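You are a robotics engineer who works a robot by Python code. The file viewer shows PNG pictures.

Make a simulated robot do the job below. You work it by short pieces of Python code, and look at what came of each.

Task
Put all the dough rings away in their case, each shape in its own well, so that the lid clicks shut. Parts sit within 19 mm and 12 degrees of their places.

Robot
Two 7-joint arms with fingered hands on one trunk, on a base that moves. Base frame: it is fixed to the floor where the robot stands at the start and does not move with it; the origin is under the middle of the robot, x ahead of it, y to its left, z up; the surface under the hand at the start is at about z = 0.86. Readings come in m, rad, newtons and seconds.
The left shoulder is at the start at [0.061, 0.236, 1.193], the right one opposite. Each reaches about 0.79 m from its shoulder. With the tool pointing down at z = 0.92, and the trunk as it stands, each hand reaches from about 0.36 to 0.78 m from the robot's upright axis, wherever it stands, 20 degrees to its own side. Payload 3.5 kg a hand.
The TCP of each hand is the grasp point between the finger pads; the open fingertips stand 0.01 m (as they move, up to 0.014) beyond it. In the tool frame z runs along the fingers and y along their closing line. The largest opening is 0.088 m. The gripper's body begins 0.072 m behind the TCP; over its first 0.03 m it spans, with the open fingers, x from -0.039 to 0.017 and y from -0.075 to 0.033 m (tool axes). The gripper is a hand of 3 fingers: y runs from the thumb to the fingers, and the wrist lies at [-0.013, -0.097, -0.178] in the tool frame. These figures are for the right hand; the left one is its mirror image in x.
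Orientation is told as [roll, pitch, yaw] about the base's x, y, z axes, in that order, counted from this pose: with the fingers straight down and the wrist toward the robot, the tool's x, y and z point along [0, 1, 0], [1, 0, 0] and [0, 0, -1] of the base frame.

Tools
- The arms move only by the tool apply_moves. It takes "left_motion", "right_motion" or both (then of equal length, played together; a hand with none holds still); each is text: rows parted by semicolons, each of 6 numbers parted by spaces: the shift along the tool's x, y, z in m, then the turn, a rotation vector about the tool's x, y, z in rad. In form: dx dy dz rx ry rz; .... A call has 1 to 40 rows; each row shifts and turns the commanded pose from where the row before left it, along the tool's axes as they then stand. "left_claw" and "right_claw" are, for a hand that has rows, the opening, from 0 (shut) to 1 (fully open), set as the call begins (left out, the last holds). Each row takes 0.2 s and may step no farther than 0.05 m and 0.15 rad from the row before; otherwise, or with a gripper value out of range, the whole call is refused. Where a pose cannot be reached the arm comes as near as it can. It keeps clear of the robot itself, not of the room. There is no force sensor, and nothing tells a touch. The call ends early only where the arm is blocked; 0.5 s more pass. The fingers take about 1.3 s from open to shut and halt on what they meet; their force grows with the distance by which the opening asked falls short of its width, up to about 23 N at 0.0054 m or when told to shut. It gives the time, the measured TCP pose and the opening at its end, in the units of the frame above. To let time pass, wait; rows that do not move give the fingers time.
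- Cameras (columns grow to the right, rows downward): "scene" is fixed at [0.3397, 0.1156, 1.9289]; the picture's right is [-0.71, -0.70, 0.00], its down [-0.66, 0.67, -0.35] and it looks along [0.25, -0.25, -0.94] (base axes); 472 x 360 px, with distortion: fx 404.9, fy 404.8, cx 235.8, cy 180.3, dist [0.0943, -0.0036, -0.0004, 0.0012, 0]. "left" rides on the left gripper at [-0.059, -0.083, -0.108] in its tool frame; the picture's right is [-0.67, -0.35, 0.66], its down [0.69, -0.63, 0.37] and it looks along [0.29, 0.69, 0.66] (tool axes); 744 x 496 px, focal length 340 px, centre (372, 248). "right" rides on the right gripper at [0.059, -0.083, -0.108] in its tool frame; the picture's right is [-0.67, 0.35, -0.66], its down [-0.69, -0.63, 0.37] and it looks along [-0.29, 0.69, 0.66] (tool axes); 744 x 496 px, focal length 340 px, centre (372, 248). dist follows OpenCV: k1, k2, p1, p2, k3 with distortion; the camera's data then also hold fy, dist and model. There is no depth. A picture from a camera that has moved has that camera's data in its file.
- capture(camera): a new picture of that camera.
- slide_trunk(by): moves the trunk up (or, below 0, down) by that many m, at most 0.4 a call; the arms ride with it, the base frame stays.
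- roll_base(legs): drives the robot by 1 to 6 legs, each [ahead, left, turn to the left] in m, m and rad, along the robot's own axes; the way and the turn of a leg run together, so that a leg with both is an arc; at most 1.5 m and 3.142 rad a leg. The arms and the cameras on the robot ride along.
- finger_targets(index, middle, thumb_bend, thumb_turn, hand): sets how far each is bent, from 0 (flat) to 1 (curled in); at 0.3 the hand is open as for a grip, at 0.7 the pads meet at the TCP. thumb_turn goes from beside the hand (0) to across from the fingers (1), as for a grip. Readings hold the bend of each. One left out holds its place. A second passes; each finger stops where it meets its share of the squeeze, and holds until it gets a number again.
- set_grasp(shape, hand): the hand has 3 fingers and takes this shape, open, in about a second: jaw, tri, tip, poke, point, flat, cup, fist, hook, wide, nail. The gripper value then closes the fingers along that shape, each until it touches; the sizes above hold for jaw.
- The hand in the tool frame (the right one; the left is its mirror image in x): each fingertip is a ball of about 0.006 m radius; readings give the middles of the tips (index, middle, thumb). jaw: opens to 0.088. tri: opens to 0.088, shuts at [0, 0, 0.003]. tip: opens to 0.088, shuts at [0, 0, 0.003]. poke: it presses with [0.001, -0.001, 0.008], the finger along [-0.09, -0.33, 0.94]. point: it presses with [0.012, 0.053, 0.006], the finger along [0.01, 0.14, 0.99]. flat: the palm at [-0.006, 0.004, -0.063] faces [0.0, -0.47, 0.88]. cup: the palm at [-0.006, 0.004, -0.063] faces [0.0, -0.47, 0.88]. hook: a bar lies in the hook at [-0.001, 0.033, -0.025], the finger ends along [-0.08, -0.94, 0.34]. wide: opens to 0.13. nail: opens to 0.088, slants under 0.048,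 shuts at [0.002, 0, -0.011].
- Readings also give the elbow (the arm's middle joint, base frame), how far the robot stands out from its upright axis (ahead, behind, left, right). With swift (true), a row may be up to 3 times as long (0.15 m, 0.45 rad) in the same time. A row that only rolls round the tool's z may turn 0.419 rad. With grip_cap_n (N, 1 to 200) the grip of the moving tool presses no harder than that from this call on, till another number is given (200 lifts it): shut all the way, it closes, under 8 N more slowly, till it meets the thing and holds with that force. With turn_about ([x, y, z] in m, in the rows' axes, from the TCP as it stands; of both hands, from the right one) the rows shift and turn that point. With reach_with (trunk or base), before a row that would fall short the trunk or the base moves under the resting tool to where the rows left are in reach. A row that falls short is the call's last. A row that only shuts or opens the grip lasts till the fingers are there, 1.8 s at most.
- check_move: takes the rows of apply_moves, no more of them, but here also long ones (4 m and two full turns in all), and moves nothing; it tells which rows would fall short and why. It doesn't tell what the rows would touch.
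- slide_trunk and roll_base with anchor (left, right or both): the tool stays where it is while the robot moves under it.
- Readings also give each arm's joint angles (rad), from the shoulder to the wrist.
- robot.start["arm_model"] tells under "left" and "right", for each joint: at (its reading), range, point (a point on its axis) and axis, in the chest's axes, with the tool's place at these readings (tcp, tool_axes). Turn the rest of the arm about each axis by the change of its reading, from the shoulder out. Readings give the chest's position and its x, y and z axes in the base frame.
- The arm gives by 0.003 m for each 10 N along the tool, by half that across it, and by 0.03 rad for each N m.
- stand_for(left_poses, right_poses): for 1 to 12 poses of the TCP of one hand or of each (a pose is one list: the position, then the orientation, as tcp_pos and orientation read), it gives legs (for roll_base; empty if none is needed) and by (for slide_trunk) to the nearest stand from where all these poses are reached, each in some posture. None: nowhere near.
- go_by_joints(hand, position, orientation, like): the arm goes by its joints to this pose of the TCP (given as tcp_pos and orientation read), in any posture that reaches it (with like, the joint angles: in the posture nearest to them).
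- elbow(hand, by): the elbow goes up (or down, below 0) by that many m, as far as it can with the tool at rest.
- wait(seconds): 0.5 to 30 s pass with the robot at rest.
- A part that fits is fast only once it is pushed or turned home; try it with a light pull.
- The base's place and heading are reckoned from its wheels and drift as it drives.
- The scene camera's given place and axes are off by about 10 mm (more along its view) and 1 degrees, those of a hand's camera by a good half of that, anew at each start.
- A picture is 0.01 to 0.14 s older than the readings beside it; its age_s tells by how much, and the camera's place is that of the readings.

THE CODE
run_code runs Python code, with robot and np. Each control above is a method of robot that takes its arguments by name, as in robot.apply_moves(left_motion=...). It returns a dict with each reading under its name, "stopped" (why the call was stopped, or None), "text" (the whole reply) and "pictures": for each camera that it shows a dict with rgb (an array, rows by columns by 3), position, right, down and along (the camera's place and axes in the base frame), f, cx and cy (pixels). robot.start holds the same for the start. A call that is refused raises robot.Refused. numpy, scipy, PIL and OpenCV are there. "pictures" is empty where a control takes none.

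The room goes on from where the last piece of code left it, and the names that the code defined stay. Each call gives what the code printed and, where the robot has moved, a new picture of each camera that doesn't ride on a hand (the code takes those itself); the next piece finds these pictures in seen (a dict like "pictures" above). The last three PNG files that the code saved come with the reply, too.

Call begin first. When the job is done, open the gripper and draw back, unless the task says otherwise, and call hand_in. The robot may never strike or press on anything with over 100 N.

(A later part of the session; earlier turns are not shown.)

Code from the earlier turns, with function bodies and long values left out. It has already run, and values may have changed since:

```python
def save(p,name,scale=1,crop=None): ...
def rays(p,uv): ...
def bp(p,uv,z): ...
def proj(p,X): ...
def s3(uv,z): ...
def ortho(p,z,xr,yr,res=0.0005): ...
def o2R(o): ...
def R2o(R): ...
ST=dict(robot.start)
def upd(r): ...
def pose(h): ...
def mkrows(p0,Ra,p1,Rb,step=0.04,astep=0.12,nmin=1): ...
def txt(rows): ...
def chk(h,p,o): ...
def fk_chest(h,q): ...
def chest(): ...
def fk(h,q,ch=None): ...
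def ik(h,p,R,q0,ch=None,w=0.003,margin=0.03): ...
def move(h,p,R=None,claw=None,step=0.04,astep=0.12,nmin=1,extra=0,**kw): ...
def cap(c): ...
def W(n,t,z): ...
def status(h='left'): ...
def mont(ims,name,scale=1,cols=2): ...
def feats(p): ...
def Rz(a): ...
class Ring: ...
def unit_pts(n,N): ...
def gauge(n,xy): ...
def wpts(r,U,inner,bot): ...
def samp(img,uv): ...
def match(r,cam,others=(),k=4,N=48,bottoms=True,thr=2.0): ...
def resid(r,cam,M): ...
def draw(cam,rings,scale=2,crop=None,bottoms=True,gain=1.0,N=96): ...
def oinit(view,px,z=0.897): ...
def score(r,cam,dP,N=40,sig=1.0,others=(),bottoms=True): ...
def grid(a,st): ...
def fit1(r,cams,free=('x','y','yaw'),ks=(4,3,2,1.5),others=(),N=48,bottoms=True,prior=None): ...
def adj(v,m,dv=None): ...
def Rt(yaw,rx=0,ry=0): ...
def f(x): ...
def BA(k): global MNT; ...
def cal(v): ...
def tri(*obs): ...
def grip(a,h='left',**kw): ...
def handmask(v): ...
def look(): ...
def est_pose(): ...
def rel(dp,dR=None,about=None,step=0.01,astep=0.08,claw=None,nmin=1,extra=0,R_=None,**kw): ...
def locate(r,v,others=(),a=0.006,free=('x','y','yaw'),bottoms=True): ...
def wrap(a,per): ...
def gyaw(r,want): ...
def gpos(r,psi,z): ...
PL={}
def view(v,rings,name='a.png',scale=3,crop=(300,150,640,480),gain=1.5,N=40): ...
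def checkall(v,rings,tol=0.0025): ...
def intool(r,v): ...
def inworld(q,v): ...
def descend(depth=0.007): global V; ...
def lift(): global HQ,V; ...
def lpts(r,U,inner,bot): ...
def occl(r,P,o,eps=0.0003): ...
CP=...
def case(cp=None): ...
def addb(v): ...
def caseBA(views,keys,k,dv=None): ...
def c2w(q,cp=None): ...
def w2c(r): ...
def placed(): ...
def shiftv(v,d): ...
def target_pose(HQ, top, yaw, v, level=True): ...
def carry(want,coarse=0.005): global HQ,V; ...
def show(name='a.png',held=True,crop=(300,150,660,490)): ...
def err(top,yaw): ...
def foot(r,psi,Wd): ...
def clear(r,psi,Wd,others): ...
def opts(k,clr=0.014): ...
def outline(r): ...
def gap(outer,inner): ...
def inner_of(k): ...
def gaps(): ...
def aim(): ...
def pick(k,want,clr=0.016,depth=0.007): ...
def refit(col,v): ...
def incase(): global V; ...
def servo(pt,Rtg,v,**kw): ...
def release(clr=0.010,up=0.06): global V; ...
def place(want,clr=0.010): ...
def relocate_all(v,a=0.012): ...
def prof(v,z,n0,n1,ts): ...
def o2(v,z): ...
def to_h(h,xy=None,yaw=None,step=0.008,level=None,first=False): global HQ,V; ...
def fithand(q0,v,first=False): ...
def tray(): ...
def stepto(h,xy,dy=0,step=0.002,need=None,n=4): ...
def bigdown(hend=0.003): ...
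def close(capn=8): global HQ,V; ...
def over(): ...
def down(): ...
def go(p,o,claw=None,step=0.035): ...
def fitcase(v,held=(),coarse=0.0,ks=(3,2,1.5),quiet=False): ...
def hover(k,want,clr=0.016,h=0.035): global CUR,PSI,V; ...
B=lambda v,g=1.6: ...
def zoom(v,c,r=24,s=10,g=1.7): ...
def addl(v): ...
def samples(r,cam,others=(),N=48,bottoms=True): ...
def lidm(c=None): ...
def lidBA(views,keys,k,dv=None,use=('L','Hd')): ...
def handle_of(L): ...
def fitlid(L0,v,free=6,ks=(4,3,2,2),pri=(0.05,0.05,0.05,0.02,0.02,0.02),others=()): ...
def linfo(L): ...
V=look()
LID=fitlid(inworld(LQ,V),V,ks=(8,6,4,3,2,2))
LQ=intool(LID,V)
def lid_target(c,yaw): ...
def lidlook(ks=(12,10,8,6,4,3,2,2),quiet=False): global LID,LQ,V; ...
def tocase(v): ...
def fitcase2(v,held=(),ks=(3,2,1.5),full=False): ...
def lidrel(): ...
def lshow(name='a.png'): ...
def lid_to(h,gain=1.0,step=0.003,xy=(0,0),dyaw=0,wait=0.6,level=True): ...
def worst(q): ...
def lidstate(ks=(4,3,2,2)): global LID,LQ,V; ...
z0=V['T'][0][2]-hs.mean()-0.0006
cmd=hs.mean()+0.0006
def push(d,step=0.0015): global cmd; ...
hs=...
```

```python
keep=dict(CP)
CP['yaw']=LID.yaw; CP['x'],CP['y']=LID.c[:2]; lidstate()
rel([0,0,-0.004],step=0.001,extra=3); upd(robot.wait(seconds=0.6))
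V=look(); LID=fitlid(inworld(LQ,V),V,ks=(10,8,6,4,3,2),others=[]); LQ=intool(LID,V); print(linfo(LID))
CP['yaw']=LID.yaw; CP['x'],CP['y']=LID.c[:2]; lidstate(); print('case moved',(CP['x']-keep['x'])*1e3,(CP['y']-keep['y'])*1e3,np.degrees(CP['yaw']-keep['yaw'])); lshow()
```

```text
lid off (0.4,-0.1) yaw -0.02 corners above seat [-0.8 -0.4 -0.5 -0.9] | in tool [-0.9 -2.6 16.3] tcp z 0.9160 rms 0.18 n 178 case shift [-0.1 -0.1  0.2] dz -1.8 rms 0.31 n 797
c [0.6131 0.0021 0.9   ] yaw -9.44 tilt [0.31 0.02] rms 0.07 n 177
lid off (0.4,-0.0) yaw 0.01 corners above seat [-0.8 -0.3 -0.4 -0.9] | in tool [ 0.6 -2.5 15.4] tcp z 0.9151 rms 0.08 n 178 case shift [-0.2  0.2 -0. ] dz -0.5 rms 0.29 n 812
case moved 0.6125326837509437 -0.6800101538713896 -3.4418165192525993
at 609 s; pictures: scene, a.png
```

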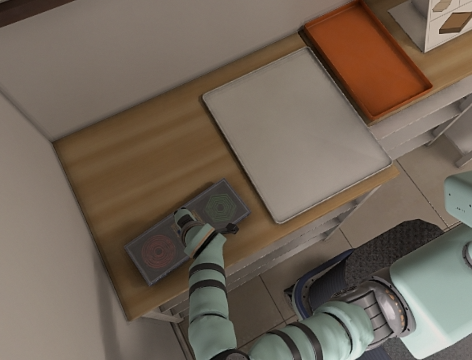

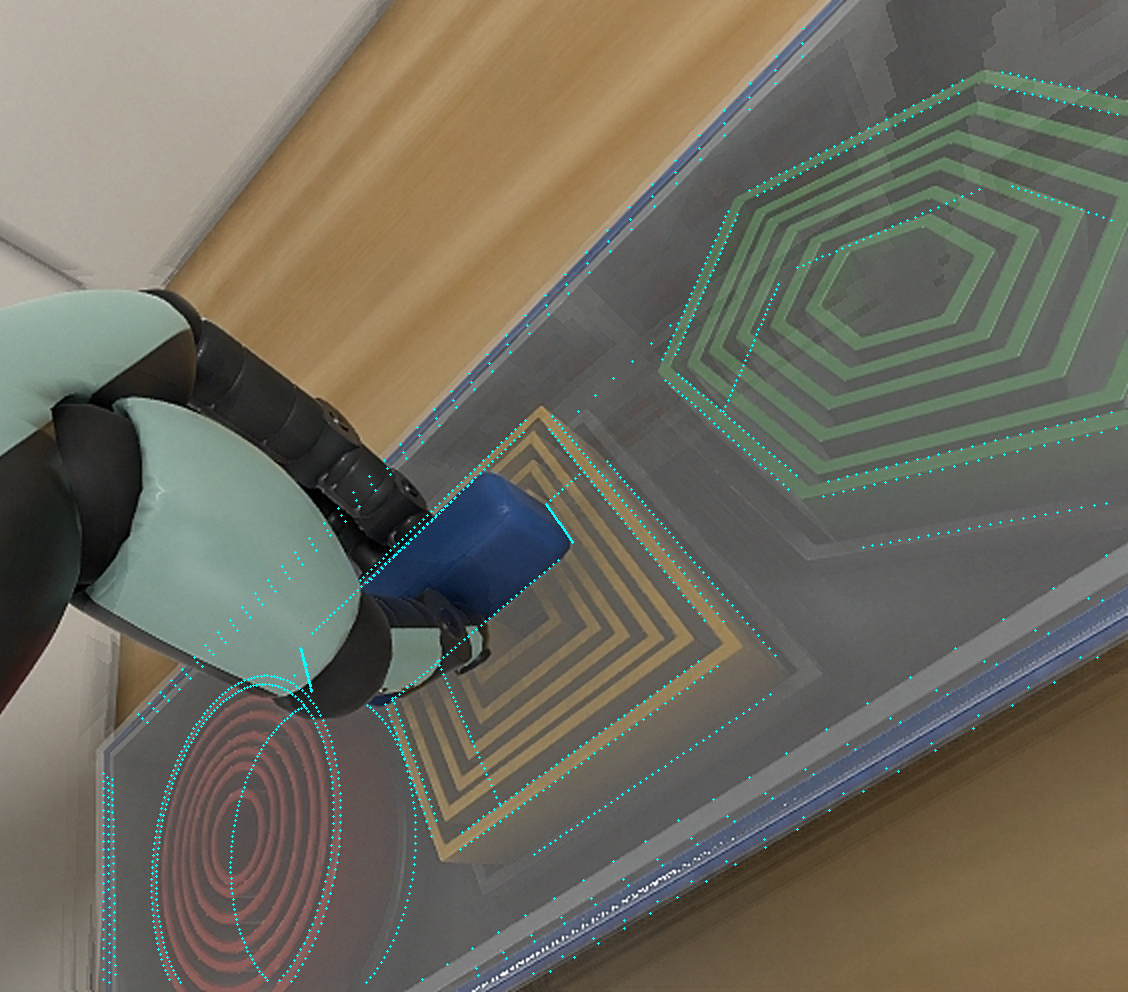

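```python
grip(0.45); rel([0,0,0.03],step=0.008); rel([0,0,0.05],step=0.025); grip(1.0)
FV=[]
for p,o in [(W(0.59,0.26,1.04),[0,0,-0.1]),(W(0.58,0.14,1.06),[0,0,0.0])]:
    go(p,o); upd(robot.wait(seconds=0.6)); V=look(); V=fitcase2(V,[LID,handle_of(LID)],ks=(4,3,2,1.5)); LID=fitlid(LID,V,others=[case()['b']]); q,hs=lidrel(); print(q.c[:2]*1e3,np.degrees(q.yaw),hs*1e3,V['info']); FV.append(V)
c=dict(V); c['M']={}
for k in sorted(PL):
    v=dict(FV[0] if k[0]=='r' else FV[1]); v['M']={}; w=case()[k[0]]
    q=fit1(c2w(PL[k]),[v],('x','y','yaw'),ks=(2.5,2,1.5),others=[case()['b'],handle_of(LID)],N=96,bottoms=False)
    print(k,((q.c-w.c)[:2]*1e3).round(1),'%.1f'%(np.degrees(wrap(q.yaw-w.yaw,2*np.pi/q.n)) if q.n else 0),'rms %.2f n %d'%(q.rms,q.n_),end=' | ')
save(B(FV[0]),'a.png',2.5,(330,100,744,496)); save(B(FV[1]),'b.png',2.5,(300,100,744,496))
go(W(0.60,-0.02,1.10),[0,0,-0.3]); status(); upd(robot.wait(seconds=1.0)); save(cap('scene'),'scene.png',3)
```

```text
[ 0.3275 -0.1746] -0.02939938787170782 [-0.0788 -0.1553 -0.6382 -0.5617] case shift [0.2 0.2 2.7] dz -0.9 rms 0.31 n 595
[ 0.2424 -0.2052] 0.011631595060451085 [-0.2744  0.0105  0.0947 -0.1902] case shift [-0.7 -1.1 -0.7] dz 0.2 rms 0.15 n 760
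g1 [-1.1 -0.7] 0.6 rms 0.14 n 192 | g2 [-2.1 -0.1] 0.3 rms 0.19 n 192 | g3 [-0.8  0.2] -0.0 rms 0.19 n 192 | g4 [-0.1  0.1] -1.1 rms 0.18 n 192 | g5 [-0.7  0. ] -1.3 rms 0.17 n 192 | g6 [-1.  -0.2] -4.4 rms 0.18 n 192 | r1 [0.8 0.8] 0.0 rms 0.23 n 177 | r2 [0.7 0.5] 0.0 rms 0.27 n 188 | r3 [ 0.3 -0.2] 0.0 rms 0.29 n 192 | r4 [-0.1  0.6] 0.0 rms 0.39 n 192 | r5 [1.2 0.8] 0.0 rms 0.32 n 192 | r6 [ 1.6 -0.2] 0.0 rms 0.35 n 192 | r7 [-0.4  0.7] 0.0 rms 0.27 n 192 | y1 [-0.2  0.3] 0.5 rms 0.09 n 149 | y2 [0.7 0.6] 0.3 rms 0.19 n 145 | y3 [-1.   0.3] 0.3 rms 0.17 n 146 | y4 [-1.7  0.1] 0.3 rms 0.19 n 132 | y5 [-2.1 -0.8] 0.5 rms 0.10 n 78 | y6 [-0.2 -0.6] -1.0 rms 0.07 n 64 | tcp [ 0.5678 -0.1915  1.0998] nt [ 0.5989 -0.0211] o [-0.001  0.003 -0.296] w 0.0866 elb [0.2739 0.1668] 1.3173 q [0.045, 2.393, 0.494, 2.084, 2.166, -1.091, 1.243] out [0.523, 0.26, 0.51, 0.605]
at 620 s; pictures: scene, a.png, b.png, scene.png
```

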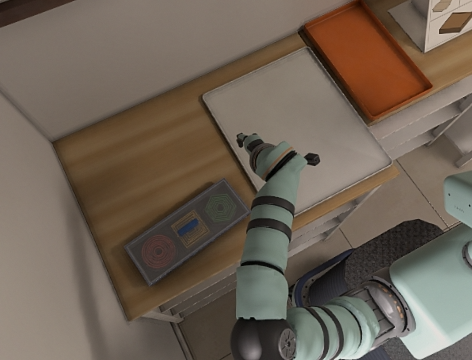

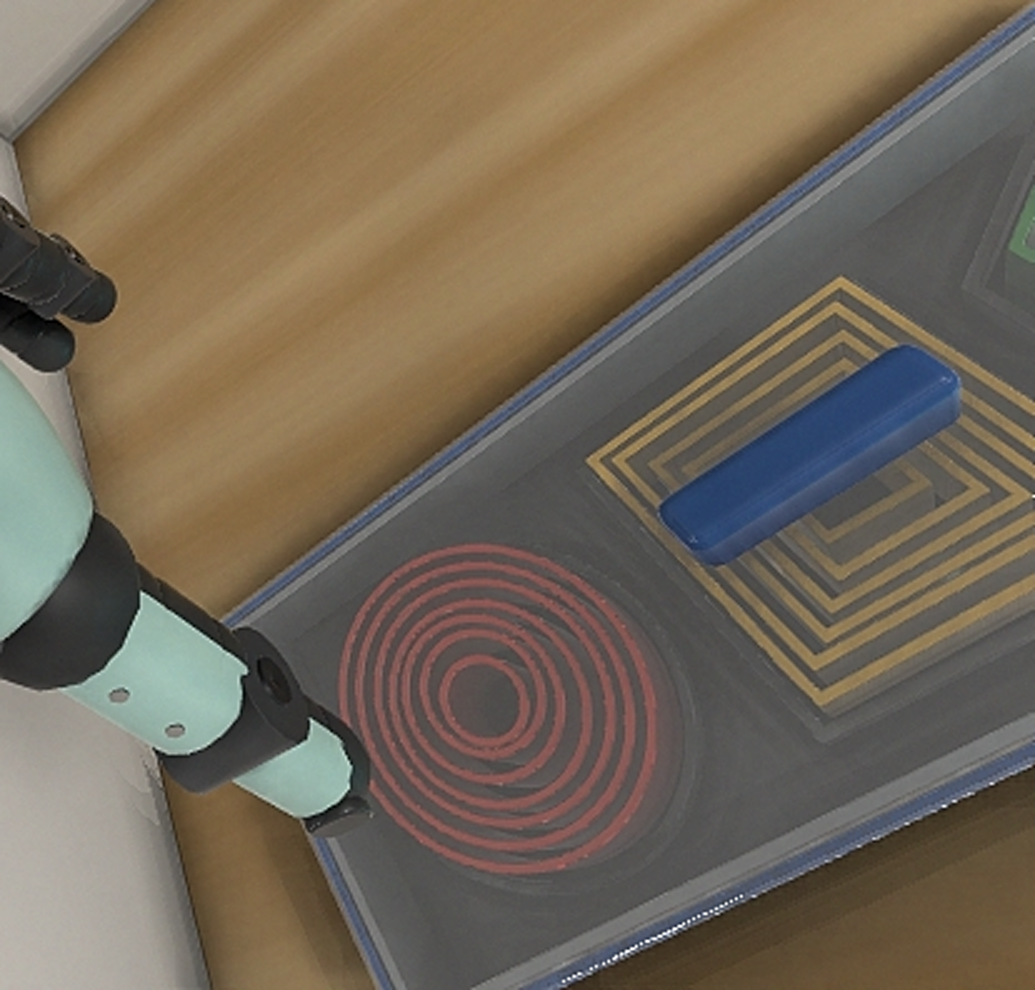

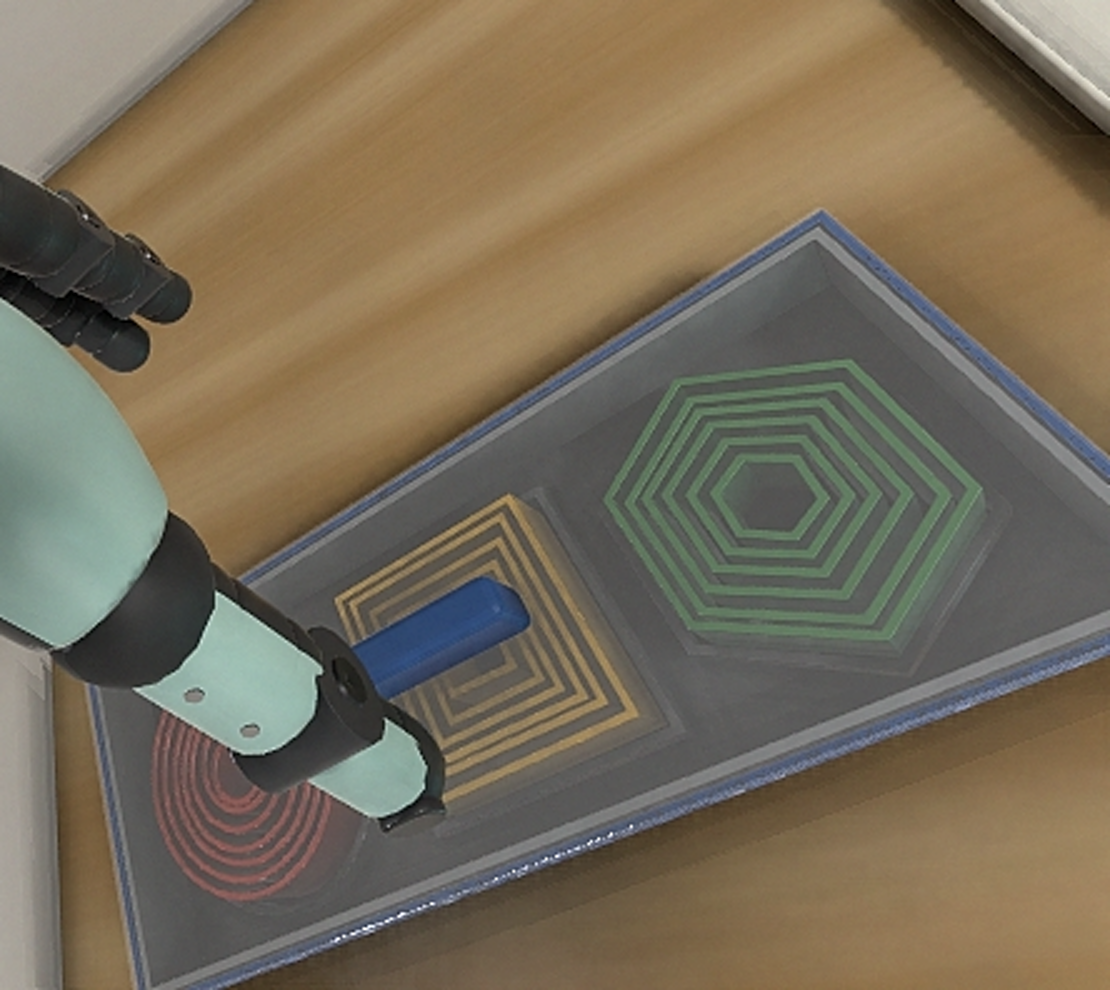

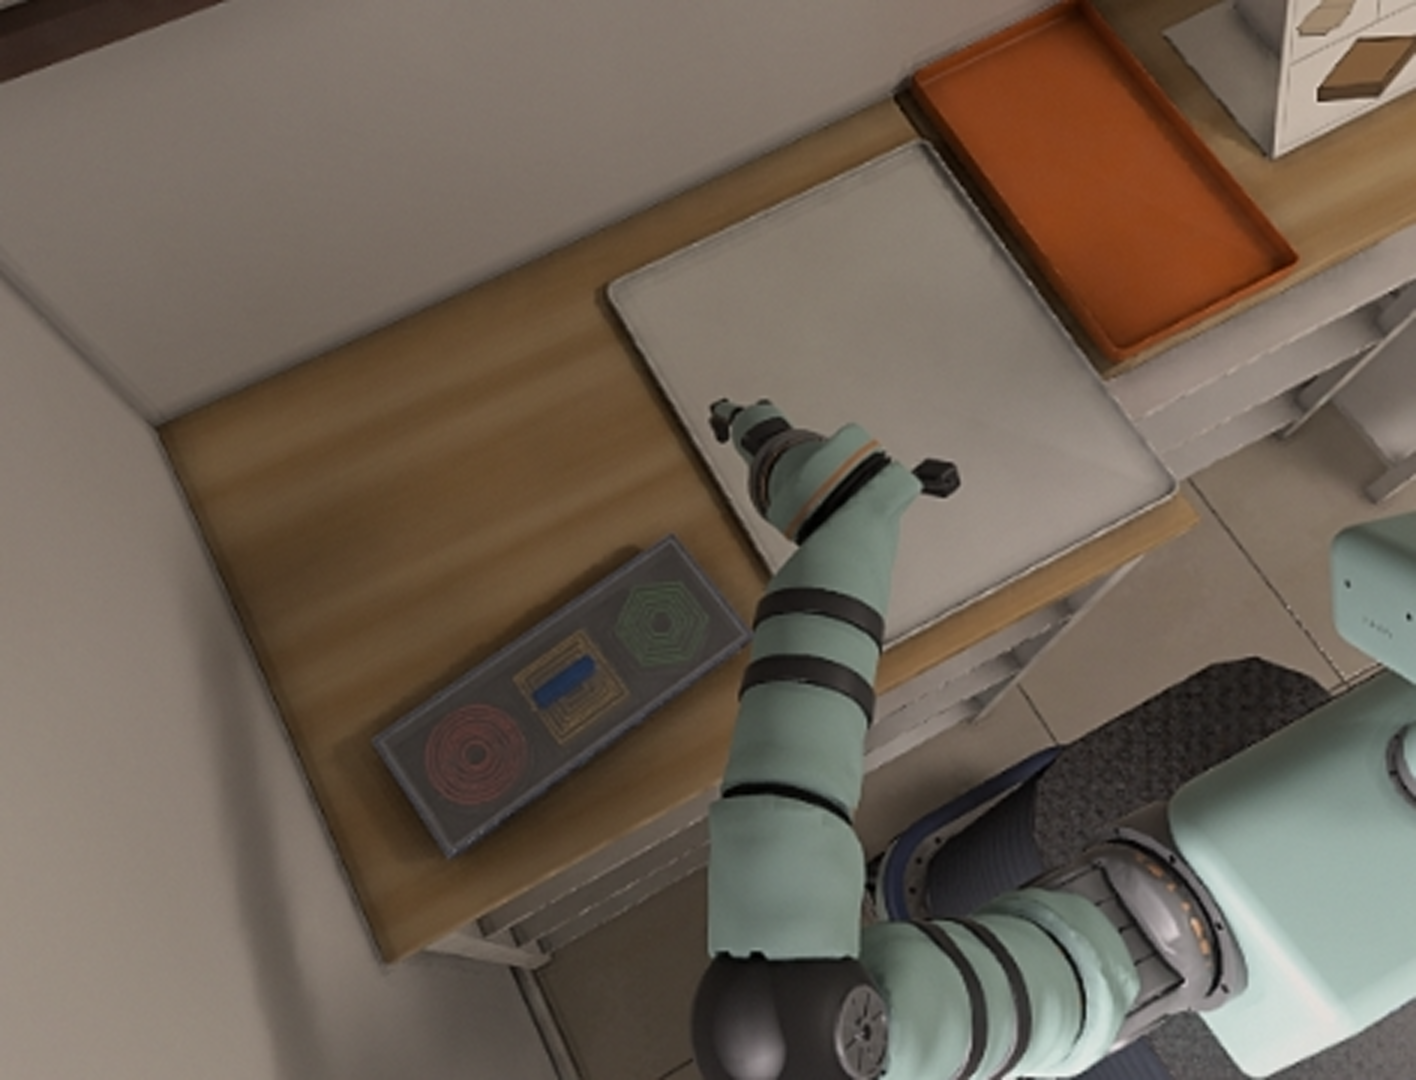

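Request:
hand_in()

```text
Handed in.
```

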